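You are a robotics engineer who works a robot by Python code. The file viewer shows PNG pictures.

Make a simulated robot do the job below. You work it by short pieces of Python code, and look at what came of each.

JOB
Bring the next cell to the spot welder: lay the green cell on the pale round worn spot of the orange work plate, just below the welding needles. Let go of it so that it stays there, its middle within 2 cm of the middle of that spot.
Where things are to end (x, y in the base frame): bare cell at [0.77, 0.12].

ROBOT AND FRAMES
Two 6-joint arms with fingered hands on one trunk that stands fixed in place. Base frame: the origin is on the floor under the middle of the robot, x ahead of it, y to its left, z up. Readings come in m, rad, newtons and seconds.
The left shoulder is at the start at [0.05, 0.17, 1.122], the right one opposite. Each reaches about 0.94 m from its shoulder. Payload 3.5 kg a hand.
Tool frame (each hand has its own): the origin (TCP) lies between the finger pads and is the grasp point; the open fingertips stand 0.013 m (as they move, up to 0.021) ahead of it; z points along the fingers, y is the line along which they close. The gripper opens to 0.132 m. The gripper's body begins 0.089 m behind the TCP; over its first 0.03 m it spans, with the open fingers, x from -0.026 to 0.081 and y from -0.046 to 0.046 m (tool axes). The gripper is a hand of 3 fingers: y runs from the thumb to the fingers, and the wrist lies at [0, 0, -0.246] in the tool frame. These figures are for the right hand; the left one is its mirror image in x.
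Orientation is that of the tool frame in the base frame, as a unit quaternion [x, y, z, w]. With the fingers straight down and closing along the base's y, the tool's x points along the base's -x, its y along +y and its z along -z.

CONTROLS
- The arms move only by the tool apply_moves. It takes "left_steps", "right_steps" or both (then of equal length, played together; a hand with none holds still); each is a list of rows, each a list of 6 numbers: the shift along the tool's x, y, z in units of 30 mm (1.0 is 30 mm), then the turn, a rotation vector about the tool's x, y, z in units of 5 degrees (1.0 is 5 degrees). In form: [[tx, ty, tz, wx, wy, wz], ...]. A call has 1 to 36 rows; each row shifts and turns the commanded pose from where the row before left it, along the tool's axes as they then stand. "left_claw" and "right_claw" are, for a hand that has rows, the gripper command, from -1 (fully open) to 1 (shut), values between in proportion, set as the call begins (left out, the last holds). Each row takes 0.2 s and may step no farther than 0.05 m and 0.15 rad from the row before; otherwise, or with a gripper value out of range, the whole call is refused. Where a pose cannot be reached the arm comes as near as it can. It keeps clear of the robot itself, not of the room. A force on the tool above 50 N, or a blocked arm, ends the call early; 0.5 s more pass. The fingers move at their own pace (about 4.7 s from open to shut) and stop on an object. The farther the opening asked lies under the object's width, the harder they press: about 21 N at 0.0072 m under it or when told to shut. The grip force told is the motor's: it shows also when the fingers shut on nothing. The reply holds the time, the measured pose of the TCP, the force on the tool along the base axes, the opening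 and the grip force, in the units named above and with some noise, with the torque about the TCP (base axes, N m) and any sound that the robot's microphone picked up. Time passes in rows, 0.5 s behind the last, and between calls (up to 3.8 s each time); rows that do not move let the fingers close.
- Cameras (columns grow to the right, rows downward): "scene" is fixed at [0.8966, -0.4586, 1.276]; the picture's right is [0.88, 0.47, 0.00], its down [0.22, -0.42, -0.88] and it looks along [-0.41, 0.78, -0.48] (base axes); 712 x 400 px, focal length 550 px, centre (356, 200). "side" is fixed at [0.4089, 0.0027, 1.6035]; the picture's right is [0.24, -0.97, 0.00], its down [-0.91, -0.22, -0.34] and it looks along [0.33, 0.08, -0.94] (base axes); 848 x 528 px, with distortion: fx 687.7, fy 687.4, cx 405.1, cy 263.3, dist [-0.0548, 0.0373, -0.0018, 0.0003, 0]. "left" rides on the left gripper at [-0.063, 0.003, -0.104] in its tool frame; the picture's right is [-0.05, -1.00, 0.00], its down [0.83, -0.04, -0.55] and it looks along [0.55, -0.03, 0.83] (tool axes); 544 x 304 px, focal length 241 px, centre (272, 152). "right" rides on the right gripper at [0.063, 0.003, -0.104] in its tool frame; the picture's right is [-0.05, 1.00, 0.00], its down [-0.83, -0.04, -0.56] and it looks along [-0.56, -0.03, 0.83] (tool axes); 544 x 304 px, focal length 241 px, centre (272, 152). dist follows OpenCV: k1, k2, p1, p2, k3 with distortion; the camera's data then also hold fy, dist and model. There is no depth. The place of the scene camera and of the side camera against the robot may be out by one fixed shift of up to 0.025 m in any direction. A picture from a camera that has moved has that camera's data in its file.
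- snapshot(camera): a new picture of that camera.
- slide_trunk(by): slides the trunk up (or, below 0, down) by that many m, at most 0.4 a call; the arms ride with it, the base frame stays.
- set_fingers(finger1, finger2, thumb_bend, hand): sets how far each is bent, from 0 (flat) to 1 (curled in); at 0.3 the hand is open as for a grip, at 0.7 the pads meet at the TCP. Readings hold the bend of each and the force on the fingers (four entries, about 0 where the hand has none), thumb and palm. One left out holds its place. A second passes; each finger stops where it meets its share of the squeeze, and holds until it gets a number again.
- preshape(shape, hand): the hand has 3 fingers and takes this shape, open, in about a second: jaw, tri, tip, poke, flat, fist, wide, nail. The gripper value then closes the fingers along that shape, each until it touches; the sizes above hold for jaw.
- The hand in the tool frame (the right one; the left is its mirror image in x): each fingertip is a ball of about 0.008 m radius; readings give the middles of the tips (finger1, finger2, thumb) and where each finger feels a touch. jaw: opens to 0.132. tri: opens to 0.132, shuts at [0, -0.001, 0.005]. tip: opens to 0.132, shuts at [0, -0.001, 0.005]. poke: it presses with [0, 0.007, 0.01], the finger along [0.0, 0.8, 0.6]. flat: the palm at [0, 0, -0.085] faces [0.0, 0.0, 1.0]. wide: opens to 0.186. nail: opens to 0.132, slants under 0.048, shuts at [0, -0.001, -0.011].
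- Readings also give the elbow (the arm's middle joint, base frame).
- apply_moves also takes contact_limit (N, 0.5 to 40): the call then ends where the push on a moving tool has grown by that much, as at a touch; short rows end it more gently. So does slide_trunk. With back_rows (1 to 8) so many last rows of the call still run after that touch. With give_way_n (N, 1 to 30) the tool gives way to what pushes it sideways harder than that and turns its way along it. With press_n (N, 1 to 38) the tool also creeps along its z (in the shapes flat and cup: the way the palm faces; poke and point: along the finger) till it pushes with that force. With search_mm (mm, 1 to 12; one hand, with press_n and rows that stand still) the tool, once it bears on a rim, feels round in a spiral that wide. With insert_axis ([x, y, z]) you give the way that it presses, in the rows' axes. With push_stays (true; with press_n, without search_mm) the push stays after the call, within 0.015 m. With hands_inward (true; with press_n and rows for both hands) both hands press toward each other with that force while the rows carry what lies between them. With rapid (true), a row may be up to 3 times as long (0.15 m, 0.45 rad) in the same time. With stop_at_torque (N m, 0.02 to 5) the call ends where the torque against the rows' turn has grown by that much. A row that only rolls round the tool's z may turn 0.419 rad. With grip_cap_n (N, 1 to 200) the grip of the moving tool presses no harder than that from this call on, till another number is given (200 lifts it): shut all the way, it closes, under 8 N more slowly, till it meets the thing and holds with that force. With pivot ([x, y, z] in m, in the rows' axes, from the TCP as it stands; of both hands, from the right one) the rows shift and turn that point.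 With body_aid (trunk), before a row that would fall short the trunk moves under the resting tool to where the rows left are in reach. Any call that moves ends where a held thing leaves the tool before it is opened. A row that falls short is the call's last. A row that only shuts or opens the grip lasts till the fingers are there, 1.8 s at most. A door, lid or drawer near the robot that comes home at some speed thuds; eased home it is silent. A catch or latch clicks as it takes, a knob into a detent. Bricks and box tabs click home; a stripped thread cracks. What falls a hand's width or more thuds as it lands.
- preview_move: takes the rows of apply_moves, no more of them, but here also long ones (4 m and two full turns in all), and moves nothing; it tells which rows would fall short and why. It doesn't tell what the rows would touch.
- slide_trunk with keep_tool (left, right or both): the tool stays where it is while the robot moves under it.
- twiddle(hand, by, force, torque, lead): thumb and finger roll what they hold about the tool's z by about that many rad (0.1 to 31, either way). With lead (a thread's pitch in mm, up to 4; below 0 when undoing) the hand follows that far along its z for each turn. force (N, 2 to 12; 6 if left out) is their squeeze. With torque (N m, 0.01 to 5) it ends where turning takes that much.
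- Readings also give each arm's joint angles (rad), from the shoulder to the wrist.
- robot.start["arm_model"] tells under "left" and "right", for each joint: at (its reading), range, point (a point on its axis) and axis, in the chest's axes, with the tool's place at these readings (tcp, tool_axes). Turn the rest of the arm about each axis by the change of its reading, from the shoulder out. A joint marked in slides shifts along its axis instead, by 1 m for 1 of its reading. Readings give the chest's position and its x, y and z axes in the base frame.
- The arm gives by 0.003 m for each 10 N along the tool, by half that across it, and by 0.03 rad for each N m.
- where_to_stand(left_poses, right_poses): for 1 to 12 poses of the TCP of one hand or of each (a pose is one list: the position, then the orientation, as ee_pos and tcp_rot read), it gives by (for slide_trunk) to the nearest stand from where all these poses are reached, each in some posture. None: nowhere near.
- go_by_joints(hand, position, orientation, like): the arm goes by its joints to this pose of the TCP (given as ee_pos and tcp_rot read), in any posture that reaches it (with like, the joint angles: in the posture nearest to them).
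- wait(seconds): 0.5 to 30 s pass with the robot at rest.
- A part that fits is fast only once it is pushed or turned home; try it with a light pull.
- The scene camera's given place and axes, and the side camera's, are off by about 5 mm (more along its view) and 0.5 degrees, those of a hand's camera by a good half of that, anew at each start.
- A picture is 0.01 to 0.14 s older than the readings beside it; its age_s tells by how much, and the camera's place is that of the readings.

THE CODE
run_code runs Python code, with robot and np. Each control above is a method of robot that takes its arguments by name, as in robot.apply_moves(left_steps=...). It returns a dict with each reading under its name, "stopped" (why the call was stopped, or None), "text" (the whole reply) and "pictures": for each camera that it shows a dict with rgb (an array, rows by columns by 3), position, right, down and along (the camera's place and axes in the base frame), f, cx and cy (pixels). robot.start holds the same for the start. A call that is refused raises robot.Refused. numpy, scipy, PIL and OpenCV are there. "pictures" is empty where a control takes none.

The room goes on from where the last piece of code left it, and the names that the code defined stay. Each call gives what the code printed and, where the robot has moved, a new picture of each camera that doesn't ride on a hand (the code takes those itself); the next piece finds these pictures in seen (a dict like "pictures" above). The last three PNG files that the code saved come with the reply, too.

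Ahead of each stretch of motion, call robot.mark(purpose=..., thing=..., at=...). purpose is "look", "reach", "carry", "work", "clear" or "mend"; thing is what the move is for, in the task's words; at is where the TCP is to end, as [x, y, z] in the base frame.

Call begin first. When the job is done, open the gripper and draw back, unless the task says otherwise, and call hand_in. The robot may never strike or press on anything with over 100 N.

Request:
begin()

```text
The code runs in /workdir/runs/start0.
clock: 0.0
left_ee_pos: [0.5889, 0.3033, 0.9773]
left_tcp_rot: [0.0, 1.0, 0.0, -0.001]
left_wrist_force: [-0.8, 0.7, 0.5]
left_moment: [-0.02, 0.04, 0.03]
left_finger_gap: 0.1319
left_finger_force: 0.1
left_shape: jaw
left_bend: [0.3, 0.3, 0.3]
left_finger forces: [0.0, 0.0, 0.0, 0.1, 0.0, 0.0]
left_fingertips: [[-0.012, 0.074, 0.0056], [0.012, 0.0743, 0.0048], [0.0003, -0.0748, 0.004]]
left_joint angles: [0.243, 1.754, 0.0, 0.143, 0.0, -1.754, 1.328]
left_elbow: [0.4929, 0.2775, 1.2069]
right_ee_pos: [0.6031, -0.1624, 1.0621]
right_tcp_rot: [0.001, 1.0, 0.001, -0.001]
right_wrist_force: [0.4, -0.1, -0.1]
right_moment: [-0.02, 0.0, -0.02]
right_finger_gap: 0.1321
right_finger_force: 0.1
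right_shape: jaw
right_bend: [0.3, 0.3, 0.3]
right_finger forces: [0.1, 0.0, 0.0, 0.1, 0.0, 0.0]
right_fingertips: [[0.0121, 0.0745, 0.0055], [-0.0124, 0.074, 0.0044], [0.0, -0.075, 0.004]]
right_joint angles: [-0.012, 1.899, 0.0, 0.164, 0.0, -1.899, -1.559]
right_elbow: [0.5097, -0.1644, 1.2785]
trunk travel left (down, up): [-0.607, 0.103]
chest position: [0.001, 0.0008, 1.1217]
chest axes: [[1.0, 0.0, -0.001], [0.0, 1.0, -0.0002], [0.001, 0.0002, 1.0]]
at 0 s; pictures: scene, side
```

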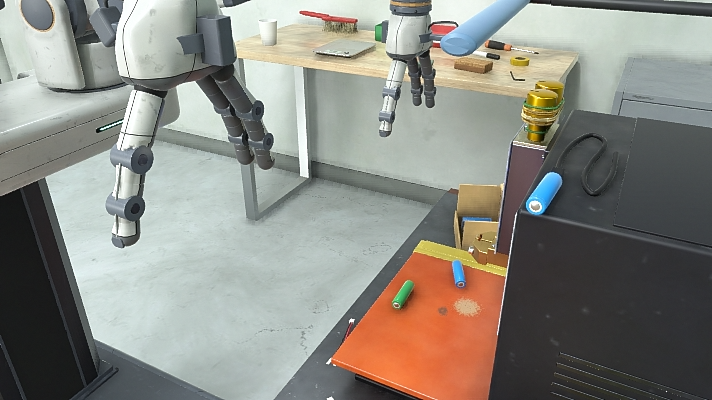

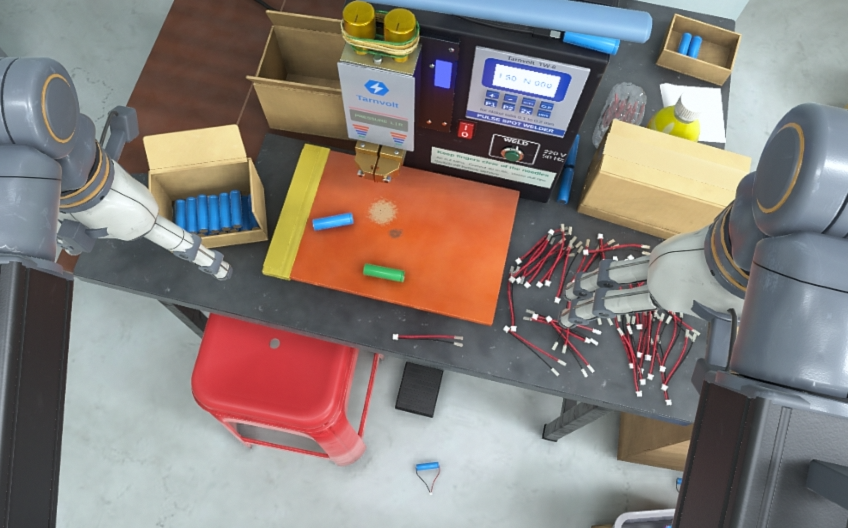

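```python
from PIL import Image
import cv2, json
S=robot.start
print(S.keys())
for k,p in S['pictures'].items():
    print(k,{a:(b if a!='rgb' else b.shape) for a,b in p.items()})
print(S['arm_model'])
def crop(p,box,s,name):
    im=Image.fromarray(p['rgb']).crop(box); im=im.resize((im.width*s,im.height*s),Image.BICUBIC); im.save(name)
crop(S['pictures']['side'],(290,110,490,310),5,'a.png')
crop(S['pictures']['scene'],(370,190,530,350),6,'b.png')
L=robot.snapshot(camera='left'); R=robot.snapshot(camera='right')
print(L.keys())
Image.fromarray(np.vstack([L['pictures']['left']['rgb'],R['pictures']['right']['rgb']])).resize((1088,1216),Image.BICUBIC).save('c.png')
```

```text
dict_keys(['stopped', 'text', 'clock', 'left_ee_pos', 'left_tcp_rot', 'left_wrist_force', 'left_moment', 'left_finger_gap', 'left_finger_force', 'left_shape', 'left_bend', 'left_finger forces', 'left_fingertips', 'left_joint angles', 'left_elbow', 'right_ee_pos', 'right_tcp_rot', 'right_wrist_force', 'right_moment', 'right_finger_gap', 'right_finger_force', 'right_shape', 'right_bend', 'right_finger forces', 'right_fingertips', 'right_joint angles', 'right_elbow', 'trunk travel left (down, up)', 'chest position', 'chest axes', 'pictures', 'arm_model'])
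scene {'position': array([ 0.8966, -0.4586,  1.276 ]), 'right': array([0.8829, 0.4695, 0.    ]), 'down': array([ 0.2235, -0.4203, -0.8794]), 'along': array([-0.4129,  0.7765, -0.476 ]), 'f': 549.5, 'cx': 356.0, 'cy': 200.0, 'age_s': 0.108, 'rgb': (400, 712, 3)}
right {'position': array([ 0.5433, -0.1601,  1.1668]), 'right': array([ 0.0532,  0.9985, -0.0012]), 'down': array([ 0.8316, -0.0436,  0.5537]), 'along': array([ 0.5529, -0.0304, -0.8327]), 'f': 240.9, 'cx': 272.0, 'cy': 152.0, 'age_s': 0.038, 'rgb': (304, 544, 3)}
left {'position': array([0.6517, 0.3063, 1.0799]), 'right': array([ 5.210e-02, -9.986e-01,  6.000e-04]), 'down': array([-0.8301, -0.043 ,  0.5558]), 'along': array([-0.5551, -0.0294, -0.8313]), 'f': 240.9, 'cx': 272.0, 'cy': 152.0, 'age_s': 0.041, 'rgb': (304, 544, 3)}
side {'position': array([0.4089, 0.0027, 1.6035]), 'right': array([ 0.2389, -0.9711,  0.    ]), 'down': array([-0.9115, -0.2242, -0.3449]), 'along': array([ 0.3349,  0.0824, -0.9386]), 'f': 687.7, 'cx': 405.1, 'cy': 263.3, 'fy': 687.4, 'dist': array([-0.0548,  0.0373, -0.0018,  0.0003,  0.    ]), 'model': 'radial', 'age_s': 0.056, 'rgb': (528, 848, 3)}
{'left': {'at': [0.24208, 1.75406, 0.0, 0.14277, 0.0, -1.75406, 1.32872], 'range': [[-1.8675, 1.8675], [0.66323, 2.40855], [0.0, 0.0], [0.0, 0.27925], [-2.86234, 2.86234], [-2.00713, 2.00713], [-3.00197, 3.00197]], 'point': [[0.049, 0.1698, -0.1292], [0.0489, 0.1698, 0.0008], [0.3352, 0.2405, 0.0558], [0.4906, 0.2789, 0.0856], [0.4906, 0.2789, 0.0856], [0.586, 0.3024, 0.104], [0.5861, 0.3024, 0.039]], 'axis': [[-0.001, -0.0002, 1.0], [0.2397, -0.9708, 0.0001], [0.0, 0.0, 0.0], [0.9544, 0.2356, 0.1832], [-0.9544, -0.2356, -0.1832], [0.2397, -0.9708, 0.0], [-0.001, -0.0002, 1.0]], 'slides': [False, False, False, True, False, False, False], 'tcp':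 [0.5863, 0.3025, -0.1424], 'tool_axes': [[-1.0, -0.0001, -0.001], [-0.0001, 1.0, 0.0002], [0.001, 0.0002, -1.0]]}, 'right': {'at': [-0.01187, 1.89874, 0.0, 0.16336, 0.0, -1.89892, -1.55893], 'range': [[-1.8675, 1.8675], [0.66323, 2.40855], [0.0, 0.0], [0.0, 0.27925], [-2.86234, 2.86234], [-2.00713, 2.00713], [-3.00197, 3.00197]], 'point': [[0.049, -0.1702, -0.1292], [0.0489, -0.1702, 0.0008], [0.3327, -0.1669, 0.0977], [0.5063, -0.1648, 0.157], [0.5063, -0.1648, 0.157], [0.601, -0.1637, 0.1893], [0.601, -0.1637, 0.1243]], 'axis': [[0.001, 0.0002, -1.0], [0.0118, -0.9999, -0.0002], [0.0, 0.0, 0.0], [0.9463, 0.0111, 0.3231], [0.9463, 0.0111, 0.3231], [0.0118, -0.9999, -0.0002], [0.001, 0.0002, -1.0]], 'slides': [False, False, False, True, False, False, False], 'tcp': [0.6012, -0.1637, -0.0571], 'tool_axes': [[-1.0, 0.0, -0.001], [0.0, 1.0, 0.0002], [0.001, 0.0002, -1.0]]}}
dict_keys(['stopped', 'text', 'taken', 'pictures'])
at 0 s; pictures: a.png, b.png, c.png
```

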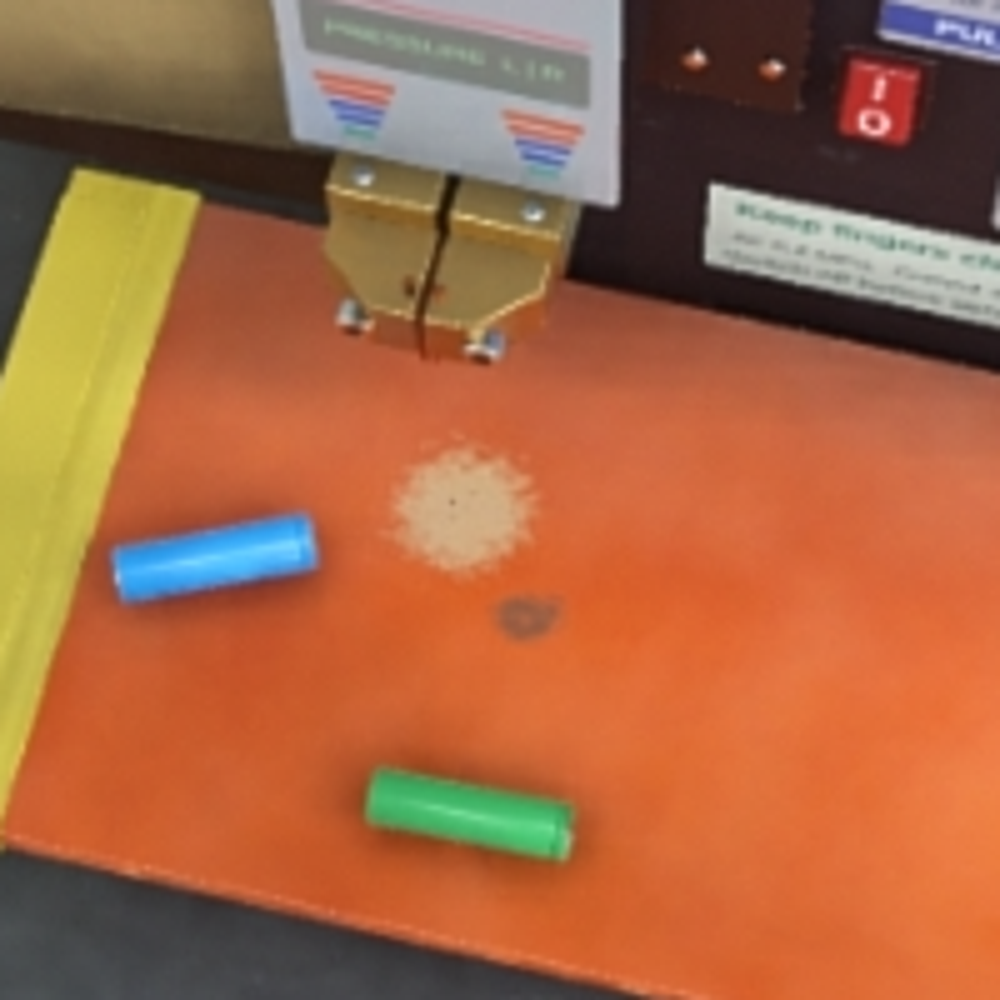

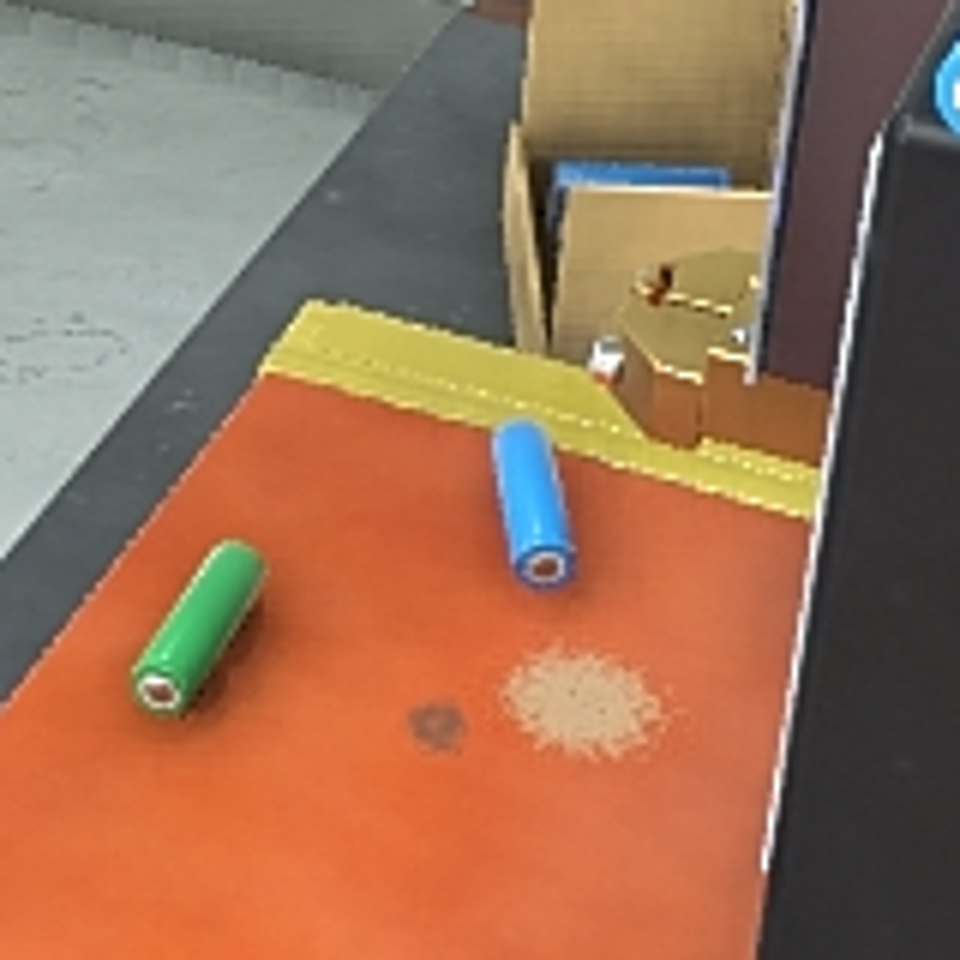

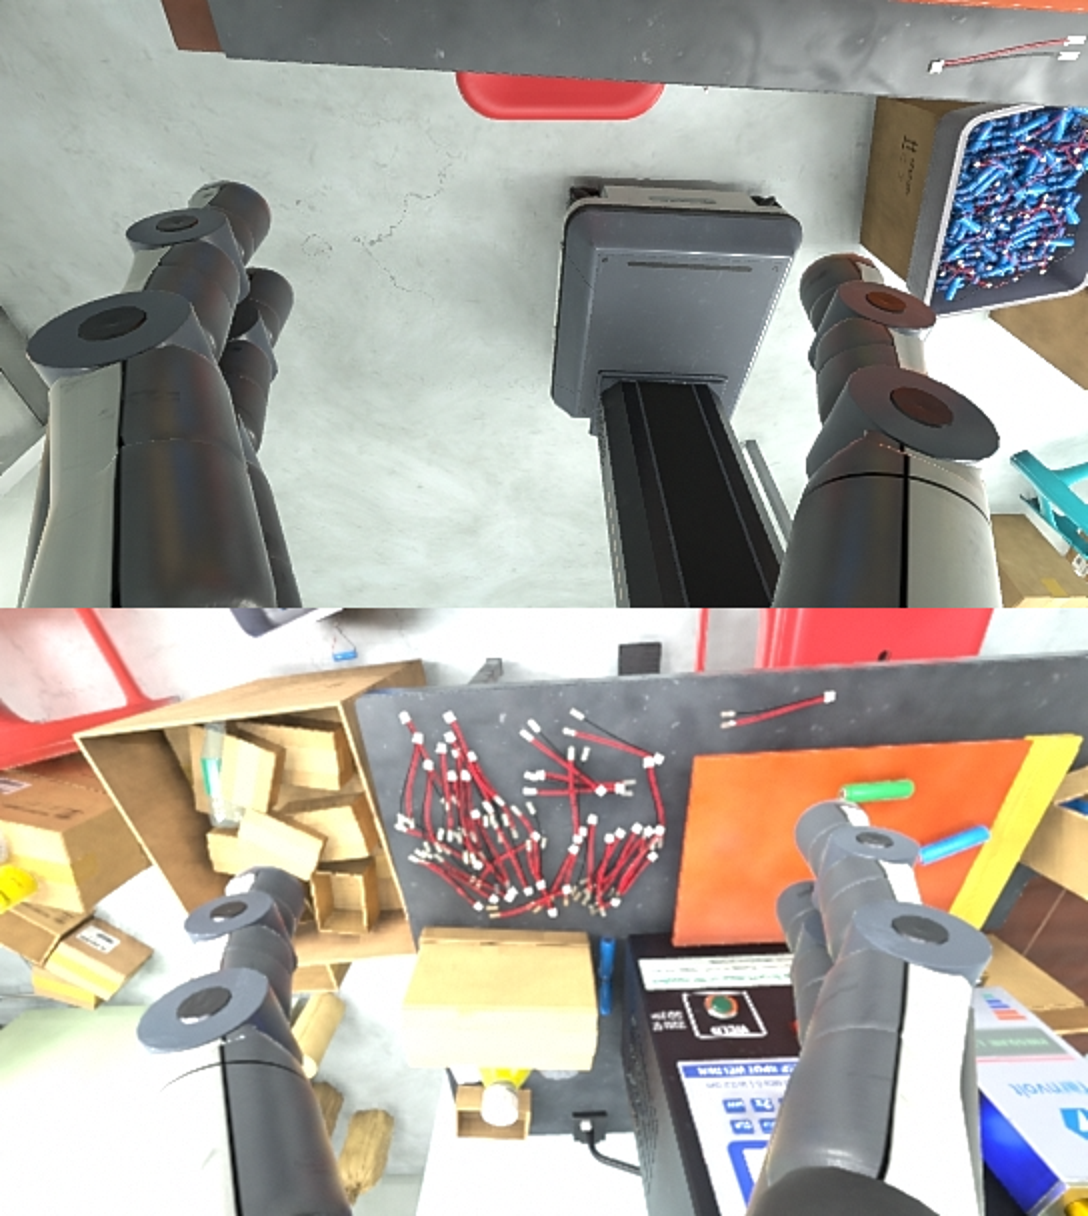

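```python
from scipy.spatial.transform import Rotation as Rot
def ray(p,u,v):
    if 'dist' in p:
        K=np.array([[p['f'],0,p['cx']],[0,p['fy'],p['cy']],[0,0,1]])
        x,y=cv2.undistortPoints(np.array([[[u,v]]],float),K,np.array(p['dist'],float))[0,0]
    else:
        x,y=(u-p['cx'])/p['f'],(v-p['cy'])/p['f']
    d=x*np.array(p['right'])+y*np.array(p['down'])+np.array(p['along'])
    return np.array(p['position'],float),d/np.linalg.norm(d)
def proj(p,X):
    d=np.array(X)-p['position']; z=d@p['along']; x=d@p['right']/z; y=d@p['down']/z
    if 'dist' in p:
        k1,k2,p1,p2,k3=p['dist']; r=x*x+y*y; s=1+k1*r+k2*r*r+k3*r**3
        x,y=x*s+2*p1*x*y+p2*(r+2*x*x), y*s+p1*(r+2*y*y)+2*p2*x*y
        return np.array([p['cx']+p['f']*x,p['cy']+p['fy']*y])
    return np.array([p['cx']+p['f']*x,p['cy']+p['f']*y])
def tri(*obs):
    A=np.zeros((3,3));b=np.zeros(3);rs=[]
    for p,(u,v) in obs:
        o,d=ray(p,u,v);M=np.eye(3)-np.outer(d,d);A+=M;b+=M@o;rs.append((o,M))
    X=np.linalg.solve(A,b)
    return X.round(4),[round(float(np.linalg.norm(M@(X-o))),4) for o,M in rs]
def onz(p,u,v,z):
    o,d=ray(p,u,v);return o+d*(z-o[2])/d[2]
sd=S['pictures']['side'];sc=S['pictures']['scene'];rc=R['pictures']['right'];lc=L['pictures']['left']
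A=lambda x,y:(290+x/5,110+y/5); B=lambda x,y:(370+x/6,190+y/6); C=lambda x,y:(x/2,(y-608)/2)
for n,a,b in [('spot',A(463,510),B(583,702)),('dark',A(526,617),B(437,725)),('green',A(470,814),B(200,627)),('green+',A(570,833),B(158,691)),('green-',A(370,797),B(238,565)),('blue',A(215,558),B(533,505)),('blue+',A(314,539),B(545,567)),('screwR',A(484,348),B(605,357)),('needletop',A(425,290),B(658,275)),('headBR',A(615,207),B(750,382)),('plateYel',A(5,835),B(260,374)),('corner',(493,323.5),(332,361)),('gold1',(400,21),(542,95)),('gold2',(359,14),(549,85))]:
    print(n,tri((sd,a),(sc,b)))
print('with right cam')
print(tri((sd,A(470,814)),(rc,C(878,791))),tri((sc,B(200,627)),(rc,C(878,791))))
print(tri((sd,(493,323.5)),(rc,C(694,757))),tri((sc,(332,361)),(rc,C(694,757))))
crop(sd,(300,0,680,230),3,'a.png')
crop(sc,(420,0,712,300),4,'b.png')
crop(rc,(330,30,544,304),4,'c.png')
```

```text
spot (array([0.7565, 0.1181, 0.8025]), [0.0009, 0.0009])
dark (array([0.731 , 0.095 , 0.8032]), [0.0006, 0.0006])
green (array([0.6744, 0.0948, 0.8095]), [0.0005, 0.0005])
green+ (array([0.6754, 0.0698, 0.8096]), [0.0004, 0.0004])
green- (array([0.6729, 0.1198, 0.8095]), [0.0006, 0.0006])
blue (array([0.7255, 0.1744, 0.8094]), [0.0007, 0.0007])
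blue+ (array([0.7361, 0.1513, 0.8103]), [0.0007, 0.0007])
screwR (array([0.7548, 0.1095, 0.8987]), [0.0004, 0.0004])
needletop (array([0.7598, 0.1243, 0.9117]), [0.0008, 0.0008])
headBR (array([0.7886, 0.0872, 0.9162]), [0.001, 0.001])
plateYel (array([0.6434, 0.2054, 0.8028]), [0.0, 0.0])
corner (array([ 0.6459, -0.0482,  0.7999]), [0.0003, 0.0003])
gold1 (array([0.8095, 0.106 , 1.1048]), [0.0, 0.0])
gold2 (array([0.8088, 0.1438, 1.1048]), [0.0004, 0.0004])
with right cam
(array([0.6835, 0.0958, 0.7961]), [0.0047, 0.0047]) (array([0.6797, 0.0808, 0.8203]), [0.0011, 0.0011])
(array([ 0.6535, -0.0494,  0.7858]), [0.0035, 0.0035]) (array([ 0.6505, -0.0555,  0.8084]), [0.0003, 0.0003])
at 0 s; pictures: a.png, b.png, c.png
```

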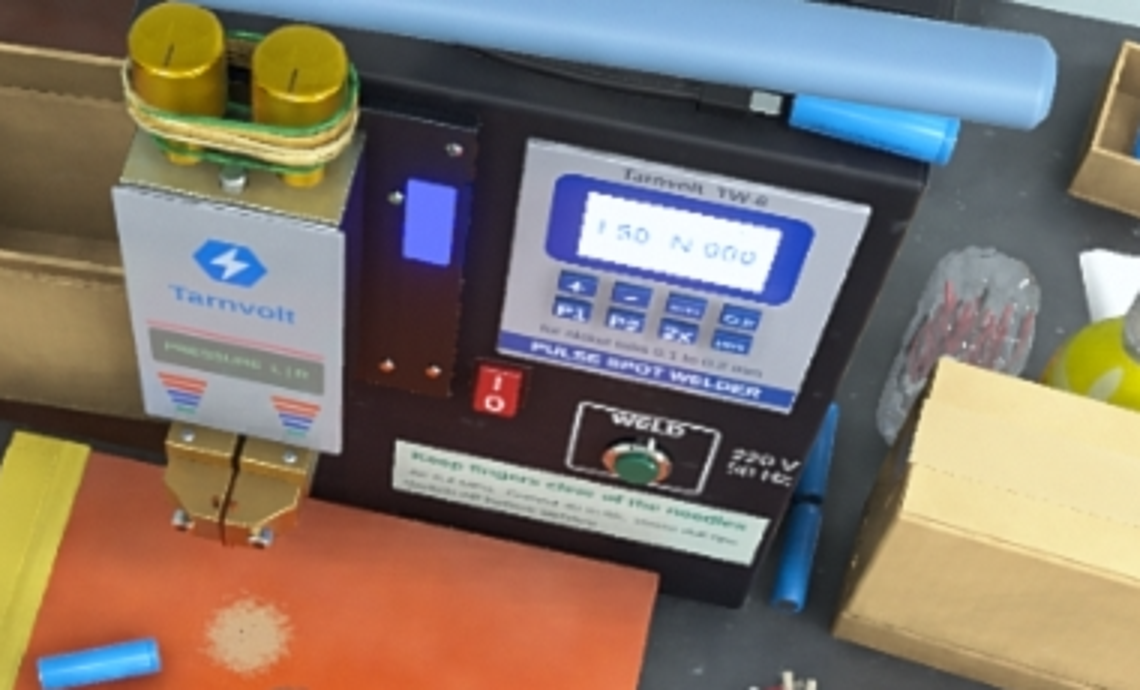

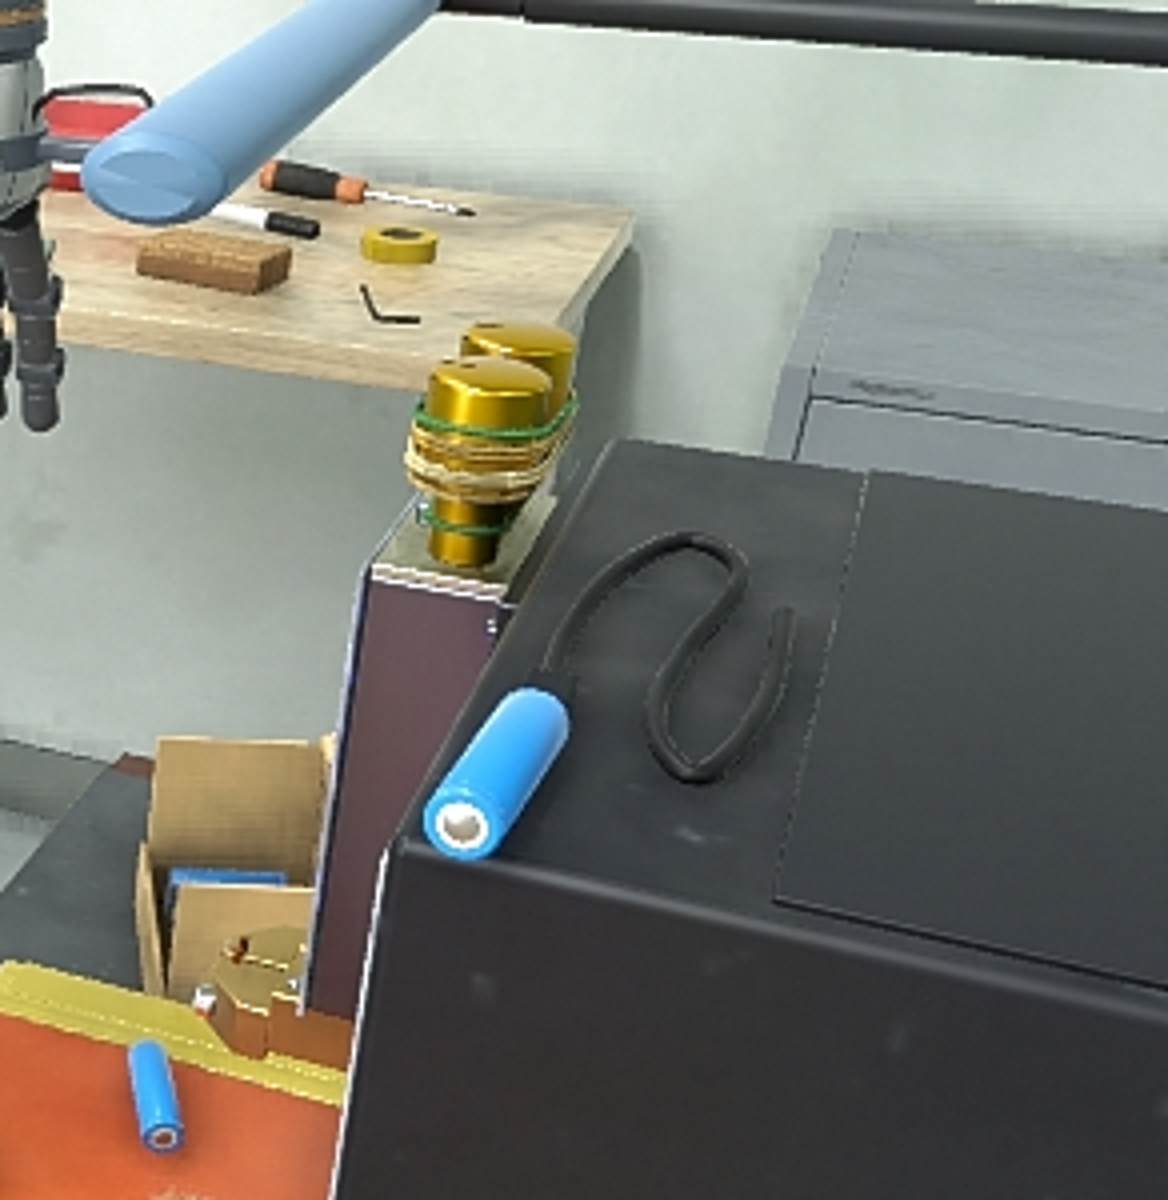

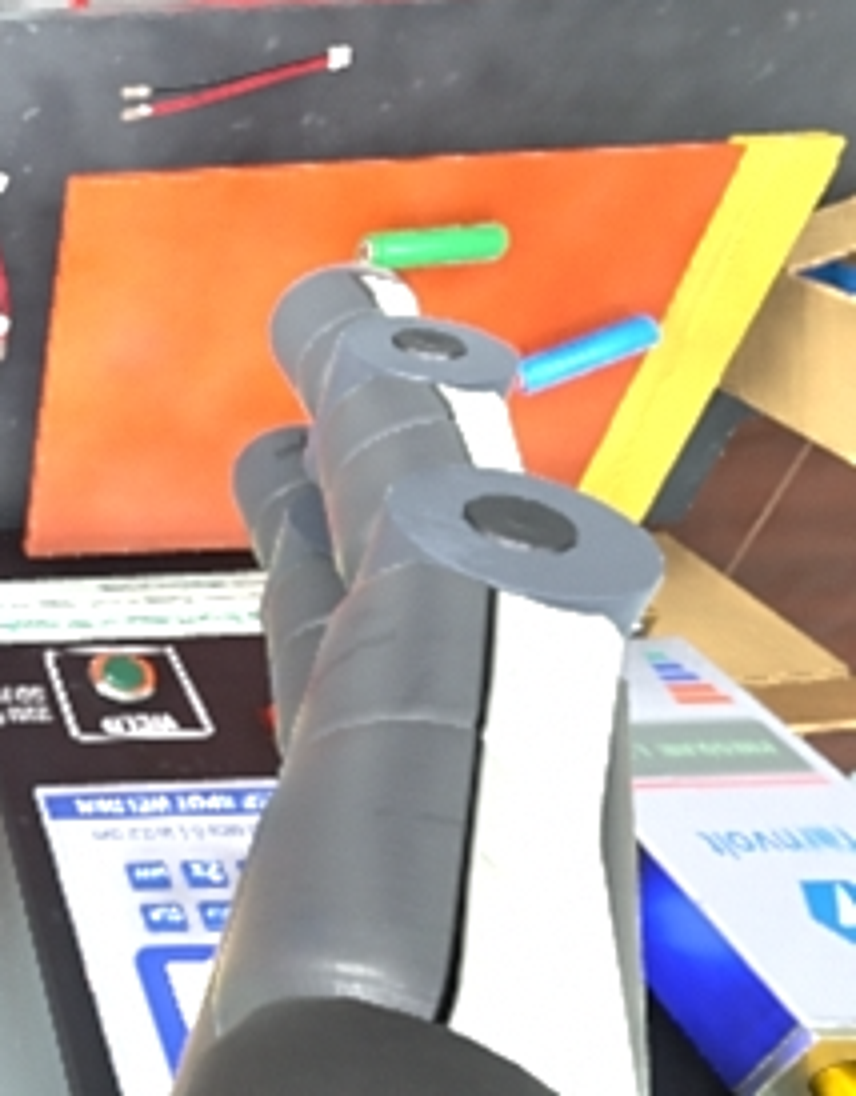

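```python
from PIL import ImageDraw
def tips(r,h):
    Rm=Rot.from_quat(r[h+'_tcp_rot']).as_matrix()
    return np.array(r[h+'_ee_pos'])+np.array(r[h+'_fingertips'])@Rm.T
def avg(cam,n=6):
    ps=[robot.snapshot(camera=cam)['pictures'][cam] for _ in range(n)]
    p=dict(ps[-1]);p['rgb']=np.mean([q['rgb'] for q in ps],0).round().astype(np.uint8)
    for k in('position','right','down','along'):p[k]=np.mean([q[k] for q in ps],0)
    return p
sd=avg('side');sc=avg('scene');rc=avg('right')
T=np.vstack([tips(S,'left'),tips(S,'right')])
def tile(p,X,h=20,s=8,r=0.008):
    u,v=proj(p,X);u0,v0=int(round(u))-h,int(round(v))-h
    im=Image.fromarray(p['rgb']).crop((u0,v0,u0+2*h,v0+2*h)).resize((2*h*s,2*h*s),Image.BICUBIC)
    d=ImageDraw.Draw(im);rr=r*p['f']/((X-p['position'])@p['along'])*s;x,y=(u-u0)*s,(v-v0)*s
    d.ellipse((x-rr,y-rr,x+rr,y+rr),outline='red');d.text((2,2),f'{u0},{v0}',fill='yellow')
    return np.array(im)
for p,n in((sc,'a.png'),(sd,'b.png')):
    t=[tile(p,X) for X in T]
    Image.fromarray(np.vstack([np.hstack(t[:3]),np.hstack(t[3:])])).save(n)
    print([proj(p,X).round(1) for X in T])
crop(sc,(445,220,525,320),10,'c.png')
```

```text
[array([434.8, 110.1]), array([421.5, 107.4]), array([390.6, 137.6]), array([254.6, 166.8]), array([275.6, 171.3]), array([140.8, 245.9])]
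[array([ 90.7, 222.4]), array([ 80.8, 243.4]), array([224.9, 266.2]), array([564.1, 314.9]), array([569.8, 287.3]), array([745.9, 342.3])]
at 0 s; pictures: a.png, b.png, c.png
```

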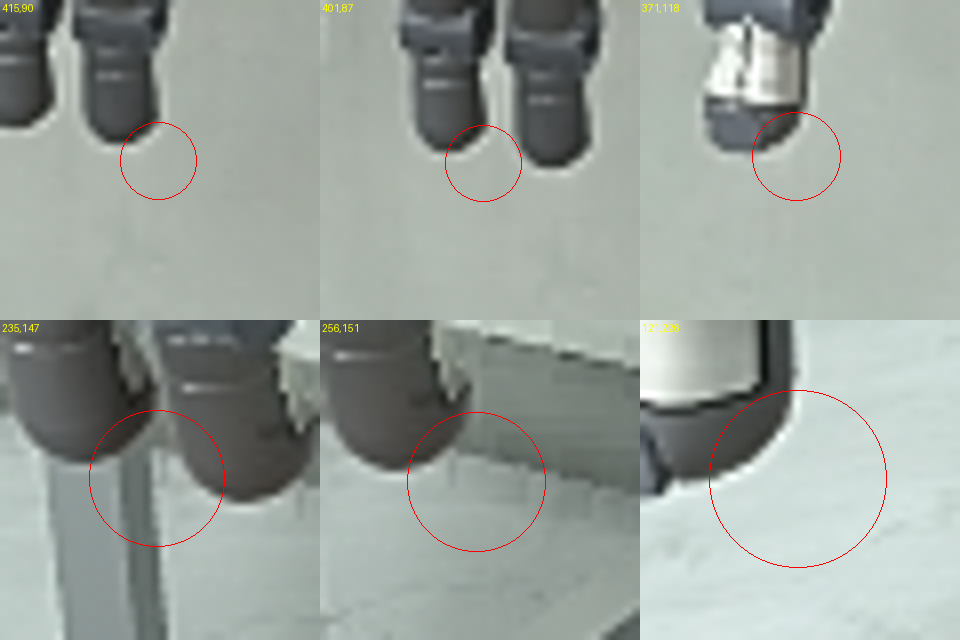

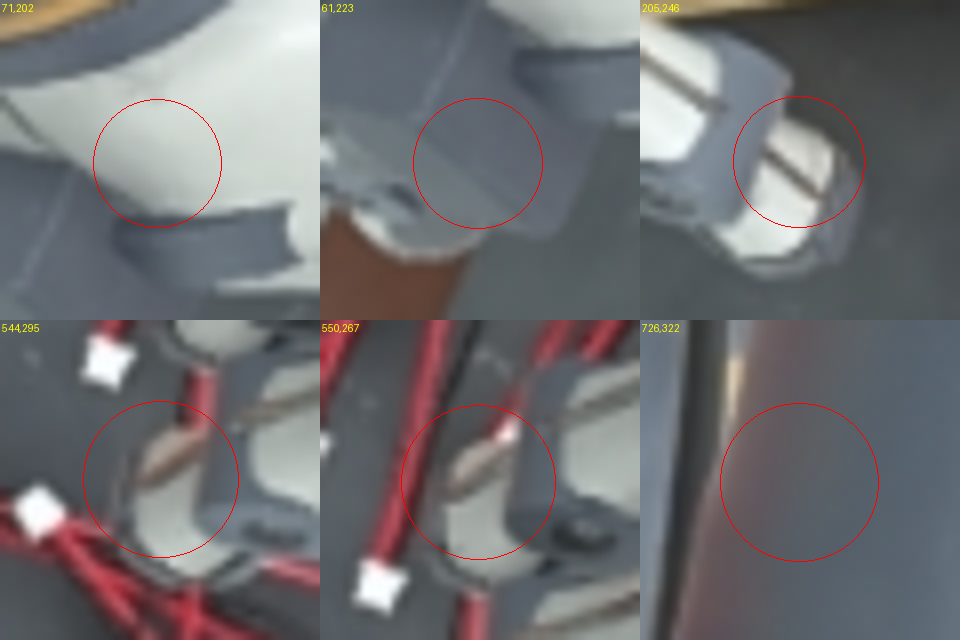

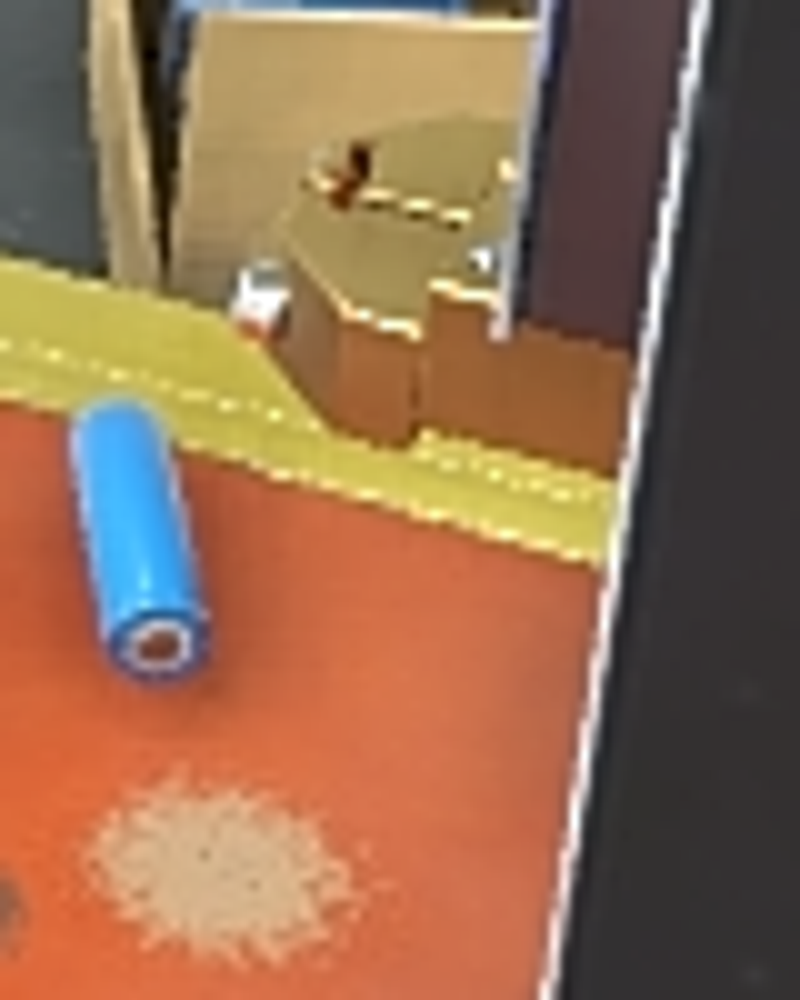

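```python
from scipy.optimize import least_squares
osc={0:(430,103.1),1:(417.3,101.1),2:(385,131.5),3:(245.4,156.1),4:(265.8,160.8),5:(127.2,234.1)}
osd={2:(224,271.6),3:(567.1,319.4),4:(572.5,291.4)}
def adj(p,t,w):
    q=dict(p);M=Rot.from_rotvec(w).as_matrix();q['position']=p['position']+t
    for k in('right','down','along'):q[k]=M@p[k]
    return q
D=lambda x,y:(330+x/4,30+y/4)
pts={'spot':(A(463,510),B(583,702),None),'dark':(A(526,617),B(437,725),None),'green':(A(470,814),B(200,627),D(435,246)),'green+':(A(570,833),B(158,691),D(367,251)),
'blue':(A(215,558),B(533,505),D(589,355)),'blue+':(A(314,539),B(545,567),None),'screwR':(A(484,348),B(605,357),None),'needletop':(A(425,290),B(658,278),None),'headBR':(A(615,207),B(750,382),None),
'plateYel':(A(5,835),B(260,374),D(744,145)),'corner':((493,323.5),(332,361),D(68,178)),'gold1':((400,21),(542,95),None)}
names=list(pts);X0=np.array([tri((sd,v[0]),(sc,v[1]))[0] for v in pts.values()])
def cams(x):return adj(sd,x[0:3]+x[3:6],x[6:9]),adj(sc,x[0:3]+x[9:12],x[12:15]),adj(rc,x[15:18],x[18:21])
def res(x):
    a,b,c=cams(x);X=x[21:].reshape(-1,3);r=[x[0:3]/0.015,x[3:6]/0.003,x[6:9]/0.005,x[9:12]/0.003,x[12:15]/0.005,x[15:18]/0.002,x[18:21]/0.004]
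    for i,o in osc.items():r.append((proj(b,T[i])-o)/1.0)
    for i,o in osd.items():r.append((proj(a,T[i])-o)/1.5)
    for Xi,v in zip(X,pts.values()):
        for cam,o in zip((a,b,c),v):
            if o is not None:r.append((proj(cam,Xi)-o)/0.7)
    r.append((X[0,:2]-[0.77,0.12])/0.004)
    return np.concatenate(r)
f=least_squares(res,np.r_[np.zeros(21),X0.ravel()]);print(f.cost,f.x[:21].round(4))
cov=np.linalg.inv(f.jac.T@f.jac);sg=np.sqrt(np.diag(cov))
P={n:X for n,X in zip(names,f.x[21:].reshape(-1,3))}
for i,n in enumerate(names):print(n,P[n].round(4),sg[21+3*i:24+3*i].round(4))
xc=f.x.copy()
crop(sc,(90,0,290,260),4,'a.png');crop(sc,(360,0,460,145),7,'b.png');crop(sd,(540,90,848,528),3,'c.png')
```

```text
9.669338399892974 [ 0.0059  0.002  -0.0086 -0.0015 -0.0005  0.0002  0.0016 -0.004  -0.0022
  0.0018  0.0006 -0.0006 -0.0019  0.0004 -0.001  -0.0016  0.0019  0.0004
  0.0031  0.003   0.0042]
spot [0.7652 0.1202 0.7926] [0.0011 0.0015 0.0019]
dark [0.7395 0.0971 0.7933] [0.0011 0.0015 0.0019]
green [0.6829 0.0971 0.7998] [0.001  0.0014 0.0018]
green+ [0.6839 0.0718 0.7997] [0.001  0.0013 0.0018]
blue [0.7341 0.1769 0.7998] [0.0011 0.0017 0.0019]
blue+ [0.7448 0.1536 0.8003] [0.0011 0.0016 0.0019]
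screwR [0.7634 0.1116 0.8888] [0.001  0.0014 0.0015]
needletop [0.7685 0.1264 0.9012] [0.001  0.0014 0.0015]
headBR [0.7971 0.0891 0.9065] [0.001  0.0013 0.0015]
plateYel [0.6523 0.2079 0.7918] [0.0011 0.0017 0.002 ]
corner [ 0.6537 -0.0461  0.7898] [0.001  0.0011 0.0018]
gold1 [0.8181 0.1078 1.0951] [0.0011 0.0013 0.0012]
at 0 s; pictures: a.png, b.png, c.png
```

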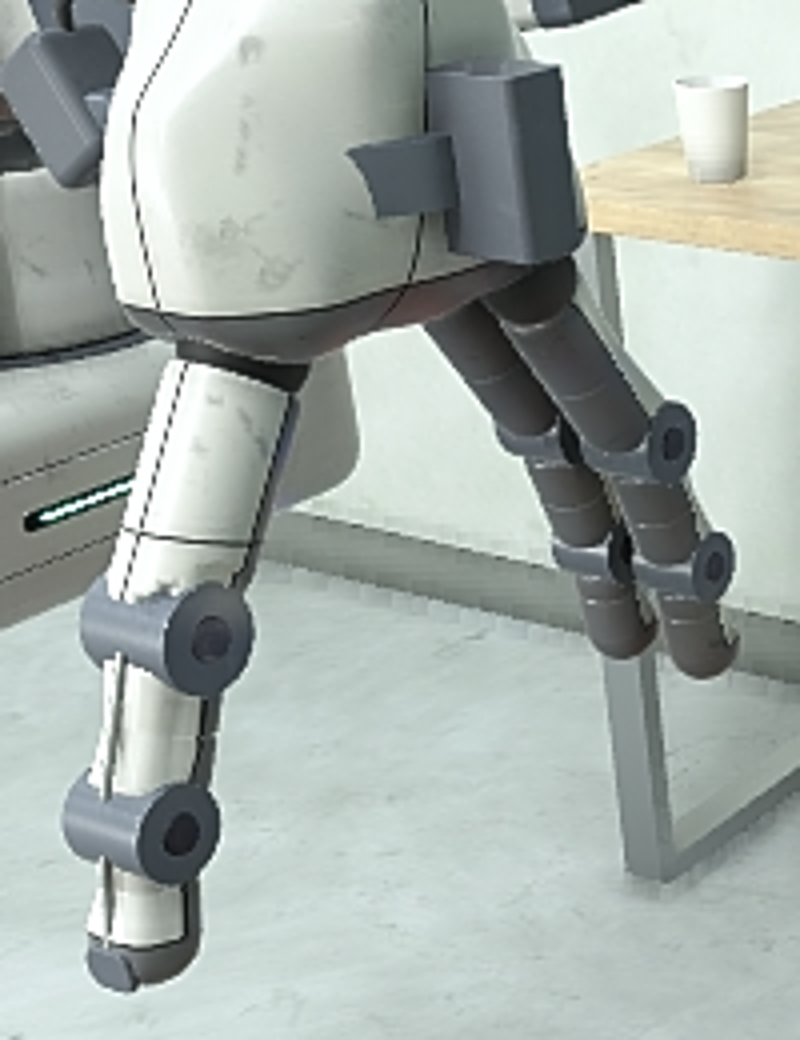

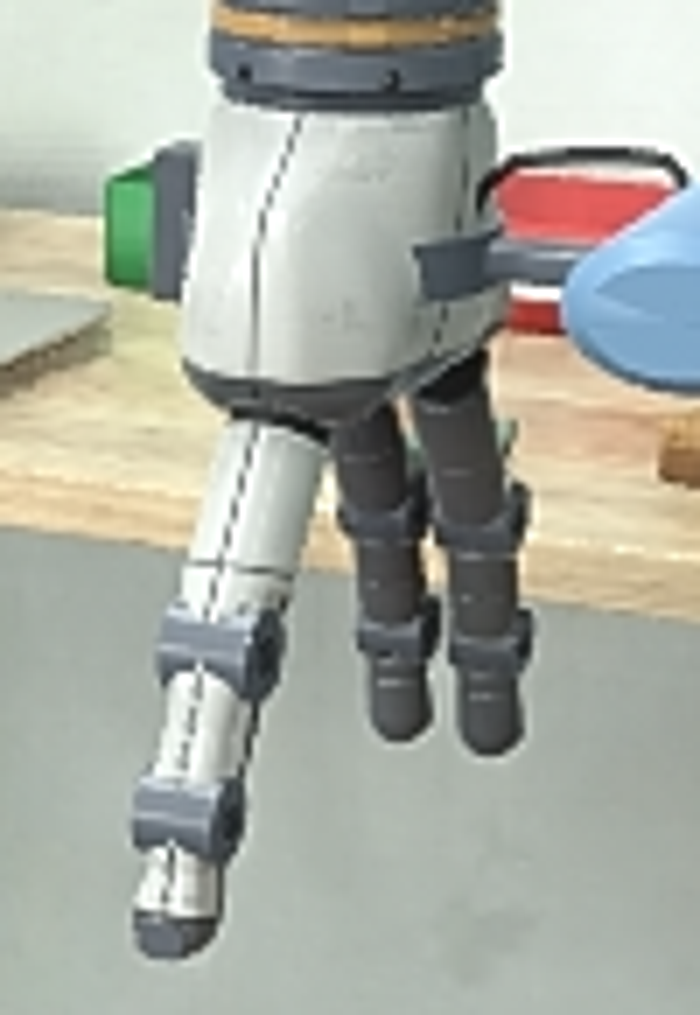

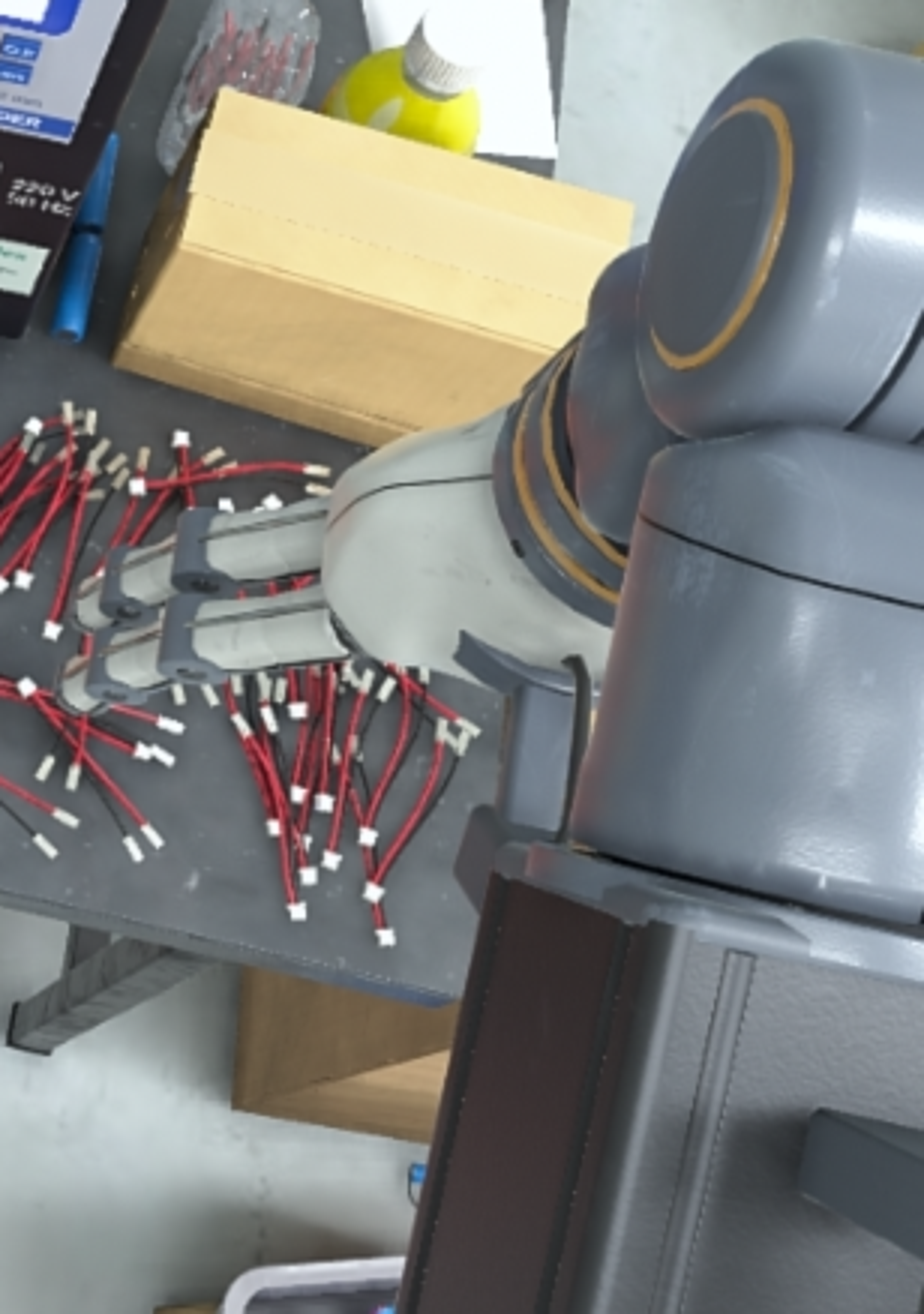

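```python
def unit(v):v=np.array(v,float);return v/np.linalg.norm(v)
def graspR(yaw,tilt,F=np.array([0.012,0.0135,0.007]),Th=np.array([0,-0.0145,0.006]),dh=0.002):
    # yaw: heading of the fingers (and of the cell axis); pinch line thumb->finger1 is level, thumb dh higher
    e=unit(F-Th); z=np.array([0,0,1.]); z=unit(z-e*(z@e)); n=np.cross(e,z)
    t=np.radians(tilt); u=-np.cos(t)*z-np.sin(t)*n; fw=np.cross(e,u)
    a=dh/np.linalg.norm(F-Th); u2=unit(u-a*e); l=np.cross(u2,fw)
    return Rot.from_euler('z',yaw,degrees=True).as_matrix()@np.array([fw,l,u2])
PIN=np.array([0.0062,0.0,0.0065])
AM=S['arm_model']['right']
def fk(q):
    M=np.eye(3);t=np.zeros(3)
    for i in range(7):
        a=np.array(AM['axis'][i]);d=q[i]-AM['at'][i];p=np.array(AM['point'][i])
        if AM['slides'][i]:t=t+M@a*d
        else:
            Q=Rot.from_rotvec(a*d).as_matrix();t=t+M@(p-Q@p);M=M@Q
    return M@np.array(AM['tcp'])+t+np.array(S['chest position']),M@np.array(AM['tool_axes']).T
def ik(p,Rm,q0):
    def r(q):
        a,b=fk(q);return np.r_[a-p,0.3*Rot.from_matrix(b@Rm.T).as_rotvec(),q[2]]
    return least_squares(r,q0).x
def rows(poses):
    out=[]
    for (p0,R0),(p1,R1) in zip(poses[:-1],poses[1:]):
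        out.append([float(v) for v in np.r_[R0.T@(p1-p0)/0.03,Rot.from_matrix(R0.T@R1).as_rotvec()/np.radians(5)]])
    return out
def slerp(R0,R1,s):return R0@Rot.from_rotvec(Rot.from_matrix(R0.T@R1).as_rotvec()*s).as_matrix()
def pose(r):return np.array(r['right_ee_pos']),Rot.from_quat(r['right_tcp_rot']).as_matrix()
p0,R0=pose(S);q=np.array(S['right_joint angles'])
Rg=graspR(92.5,40);pg=P['green']+[0,0,0.003]-Rg@PIN
print(Rg.round(3),pg)
for s in np.linspace(0,1,6):
    q=ik(p0+(pg-p0)*s,slerp(R0,Rg,s),q);print(q.round(2))
Rp=graspR(25,40);pp=P['spot']+[0,0,0.010]-Rp@PIN
for s in np.linspace(0,1,4):
    q=ik(pg+(pp-pg)*s,slerp(Rg,Rp,s),q);print(q.round(2))
print(robot.preview_move(right_steps=rows([(p0,R0),(pg+[0,0,0.05],Rg),(pg,Rg),(pp,Rp)]))['text'])
a,b,c=cams(xc)
# extra box on the hand's back, and the camera housing, in tool coordinates
for nm,(u,v),yy in[('box bot near',(90+530/4,262/4),-0.012),('box top near',(90+515/4,75/4),-0.012),('box bot far',(90+578/4,245/4),0.012),('cam low',(90+65/4,187/4),-0.012),('cam out',(90+2/4,75/4),-0.012)]:
    o,d=ray(b,u,v);o=R0.T@(o-p0);d=R0.T@d;print(nm,(o+d*(yy-o[1])/d[1]).round(3))
for nm,uv,z in[('holder front',A(420,318),0.897),('screwL',A(350,318),0.889),('holderL',A(326,246),0.897),('holderR',A(543,290),0.897)]:print(nm,onz(a,*uv,z).round(4))
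print('lamp',tri((a,(650,26)),(b,(458,45))))
```

```text
[[-0.323 -0.946 -0.011]
 [-0.727  0.241  0.643]
 [-0.605  0.216 -0.766]] [0.68498401 0.09740128 0.81150545]
[-0.01  1.89  0.    0.16  0.   -1.9  -1.56]
[-0.05  1.81 -0.    0.15  0.13 -1.73 -1.73]
[-0.08  1.7  -0.    0.15  0.27 -1.58 -1.95]
[-0.11  1.59  0.    0.16  0.41 -1.45 -2.21]
[-0.14  1.48  0.    0.19  0.57 -1.36 -2.5 ]
[-0.17  1.38  0.    0.24  0.71 -1.33 -2.81]
[-0.17  1.38  0.    0.24  0.71 -1.33 -2.81]
[-0.21  1.37 -0.    0.21  0.67 -1.05 -2.46]
[-0.28  1.37  0.    0.2   0.46 -0.8  -1.98]
[-0.38  1.37 -0.    0.21  0.04 -0.68 -1.28]
every row is in reach
right fingertips at the last pose, as now bent (base frame): [[0.748, 0.19, 0.817], [0.767, 0.19, 0.832], [0.778, 0.046, 0.793]]
box bot near [-0.051 -0.012 -0.109]
box top near [-0.052 -0.012 -0.139]
box bot far [-0.041  0.012 -0.105]
cam low [ 0.061 -0.012 -0.109]
cam out [ 0.072 -0.012 -0.128]
holder front [0.7633 0.1264 0.897 ]
screwL [0.7635 0.1435 0.889 ]
holderL [0.7762 0.1521 0.897 ]
holderR [0.7769 0.1009 0.897 ]
lamp (array([ 0.7889, -0.0916,  1.1816]), [0.0, 0.0])
at 0 s; pictures: scene, side
```

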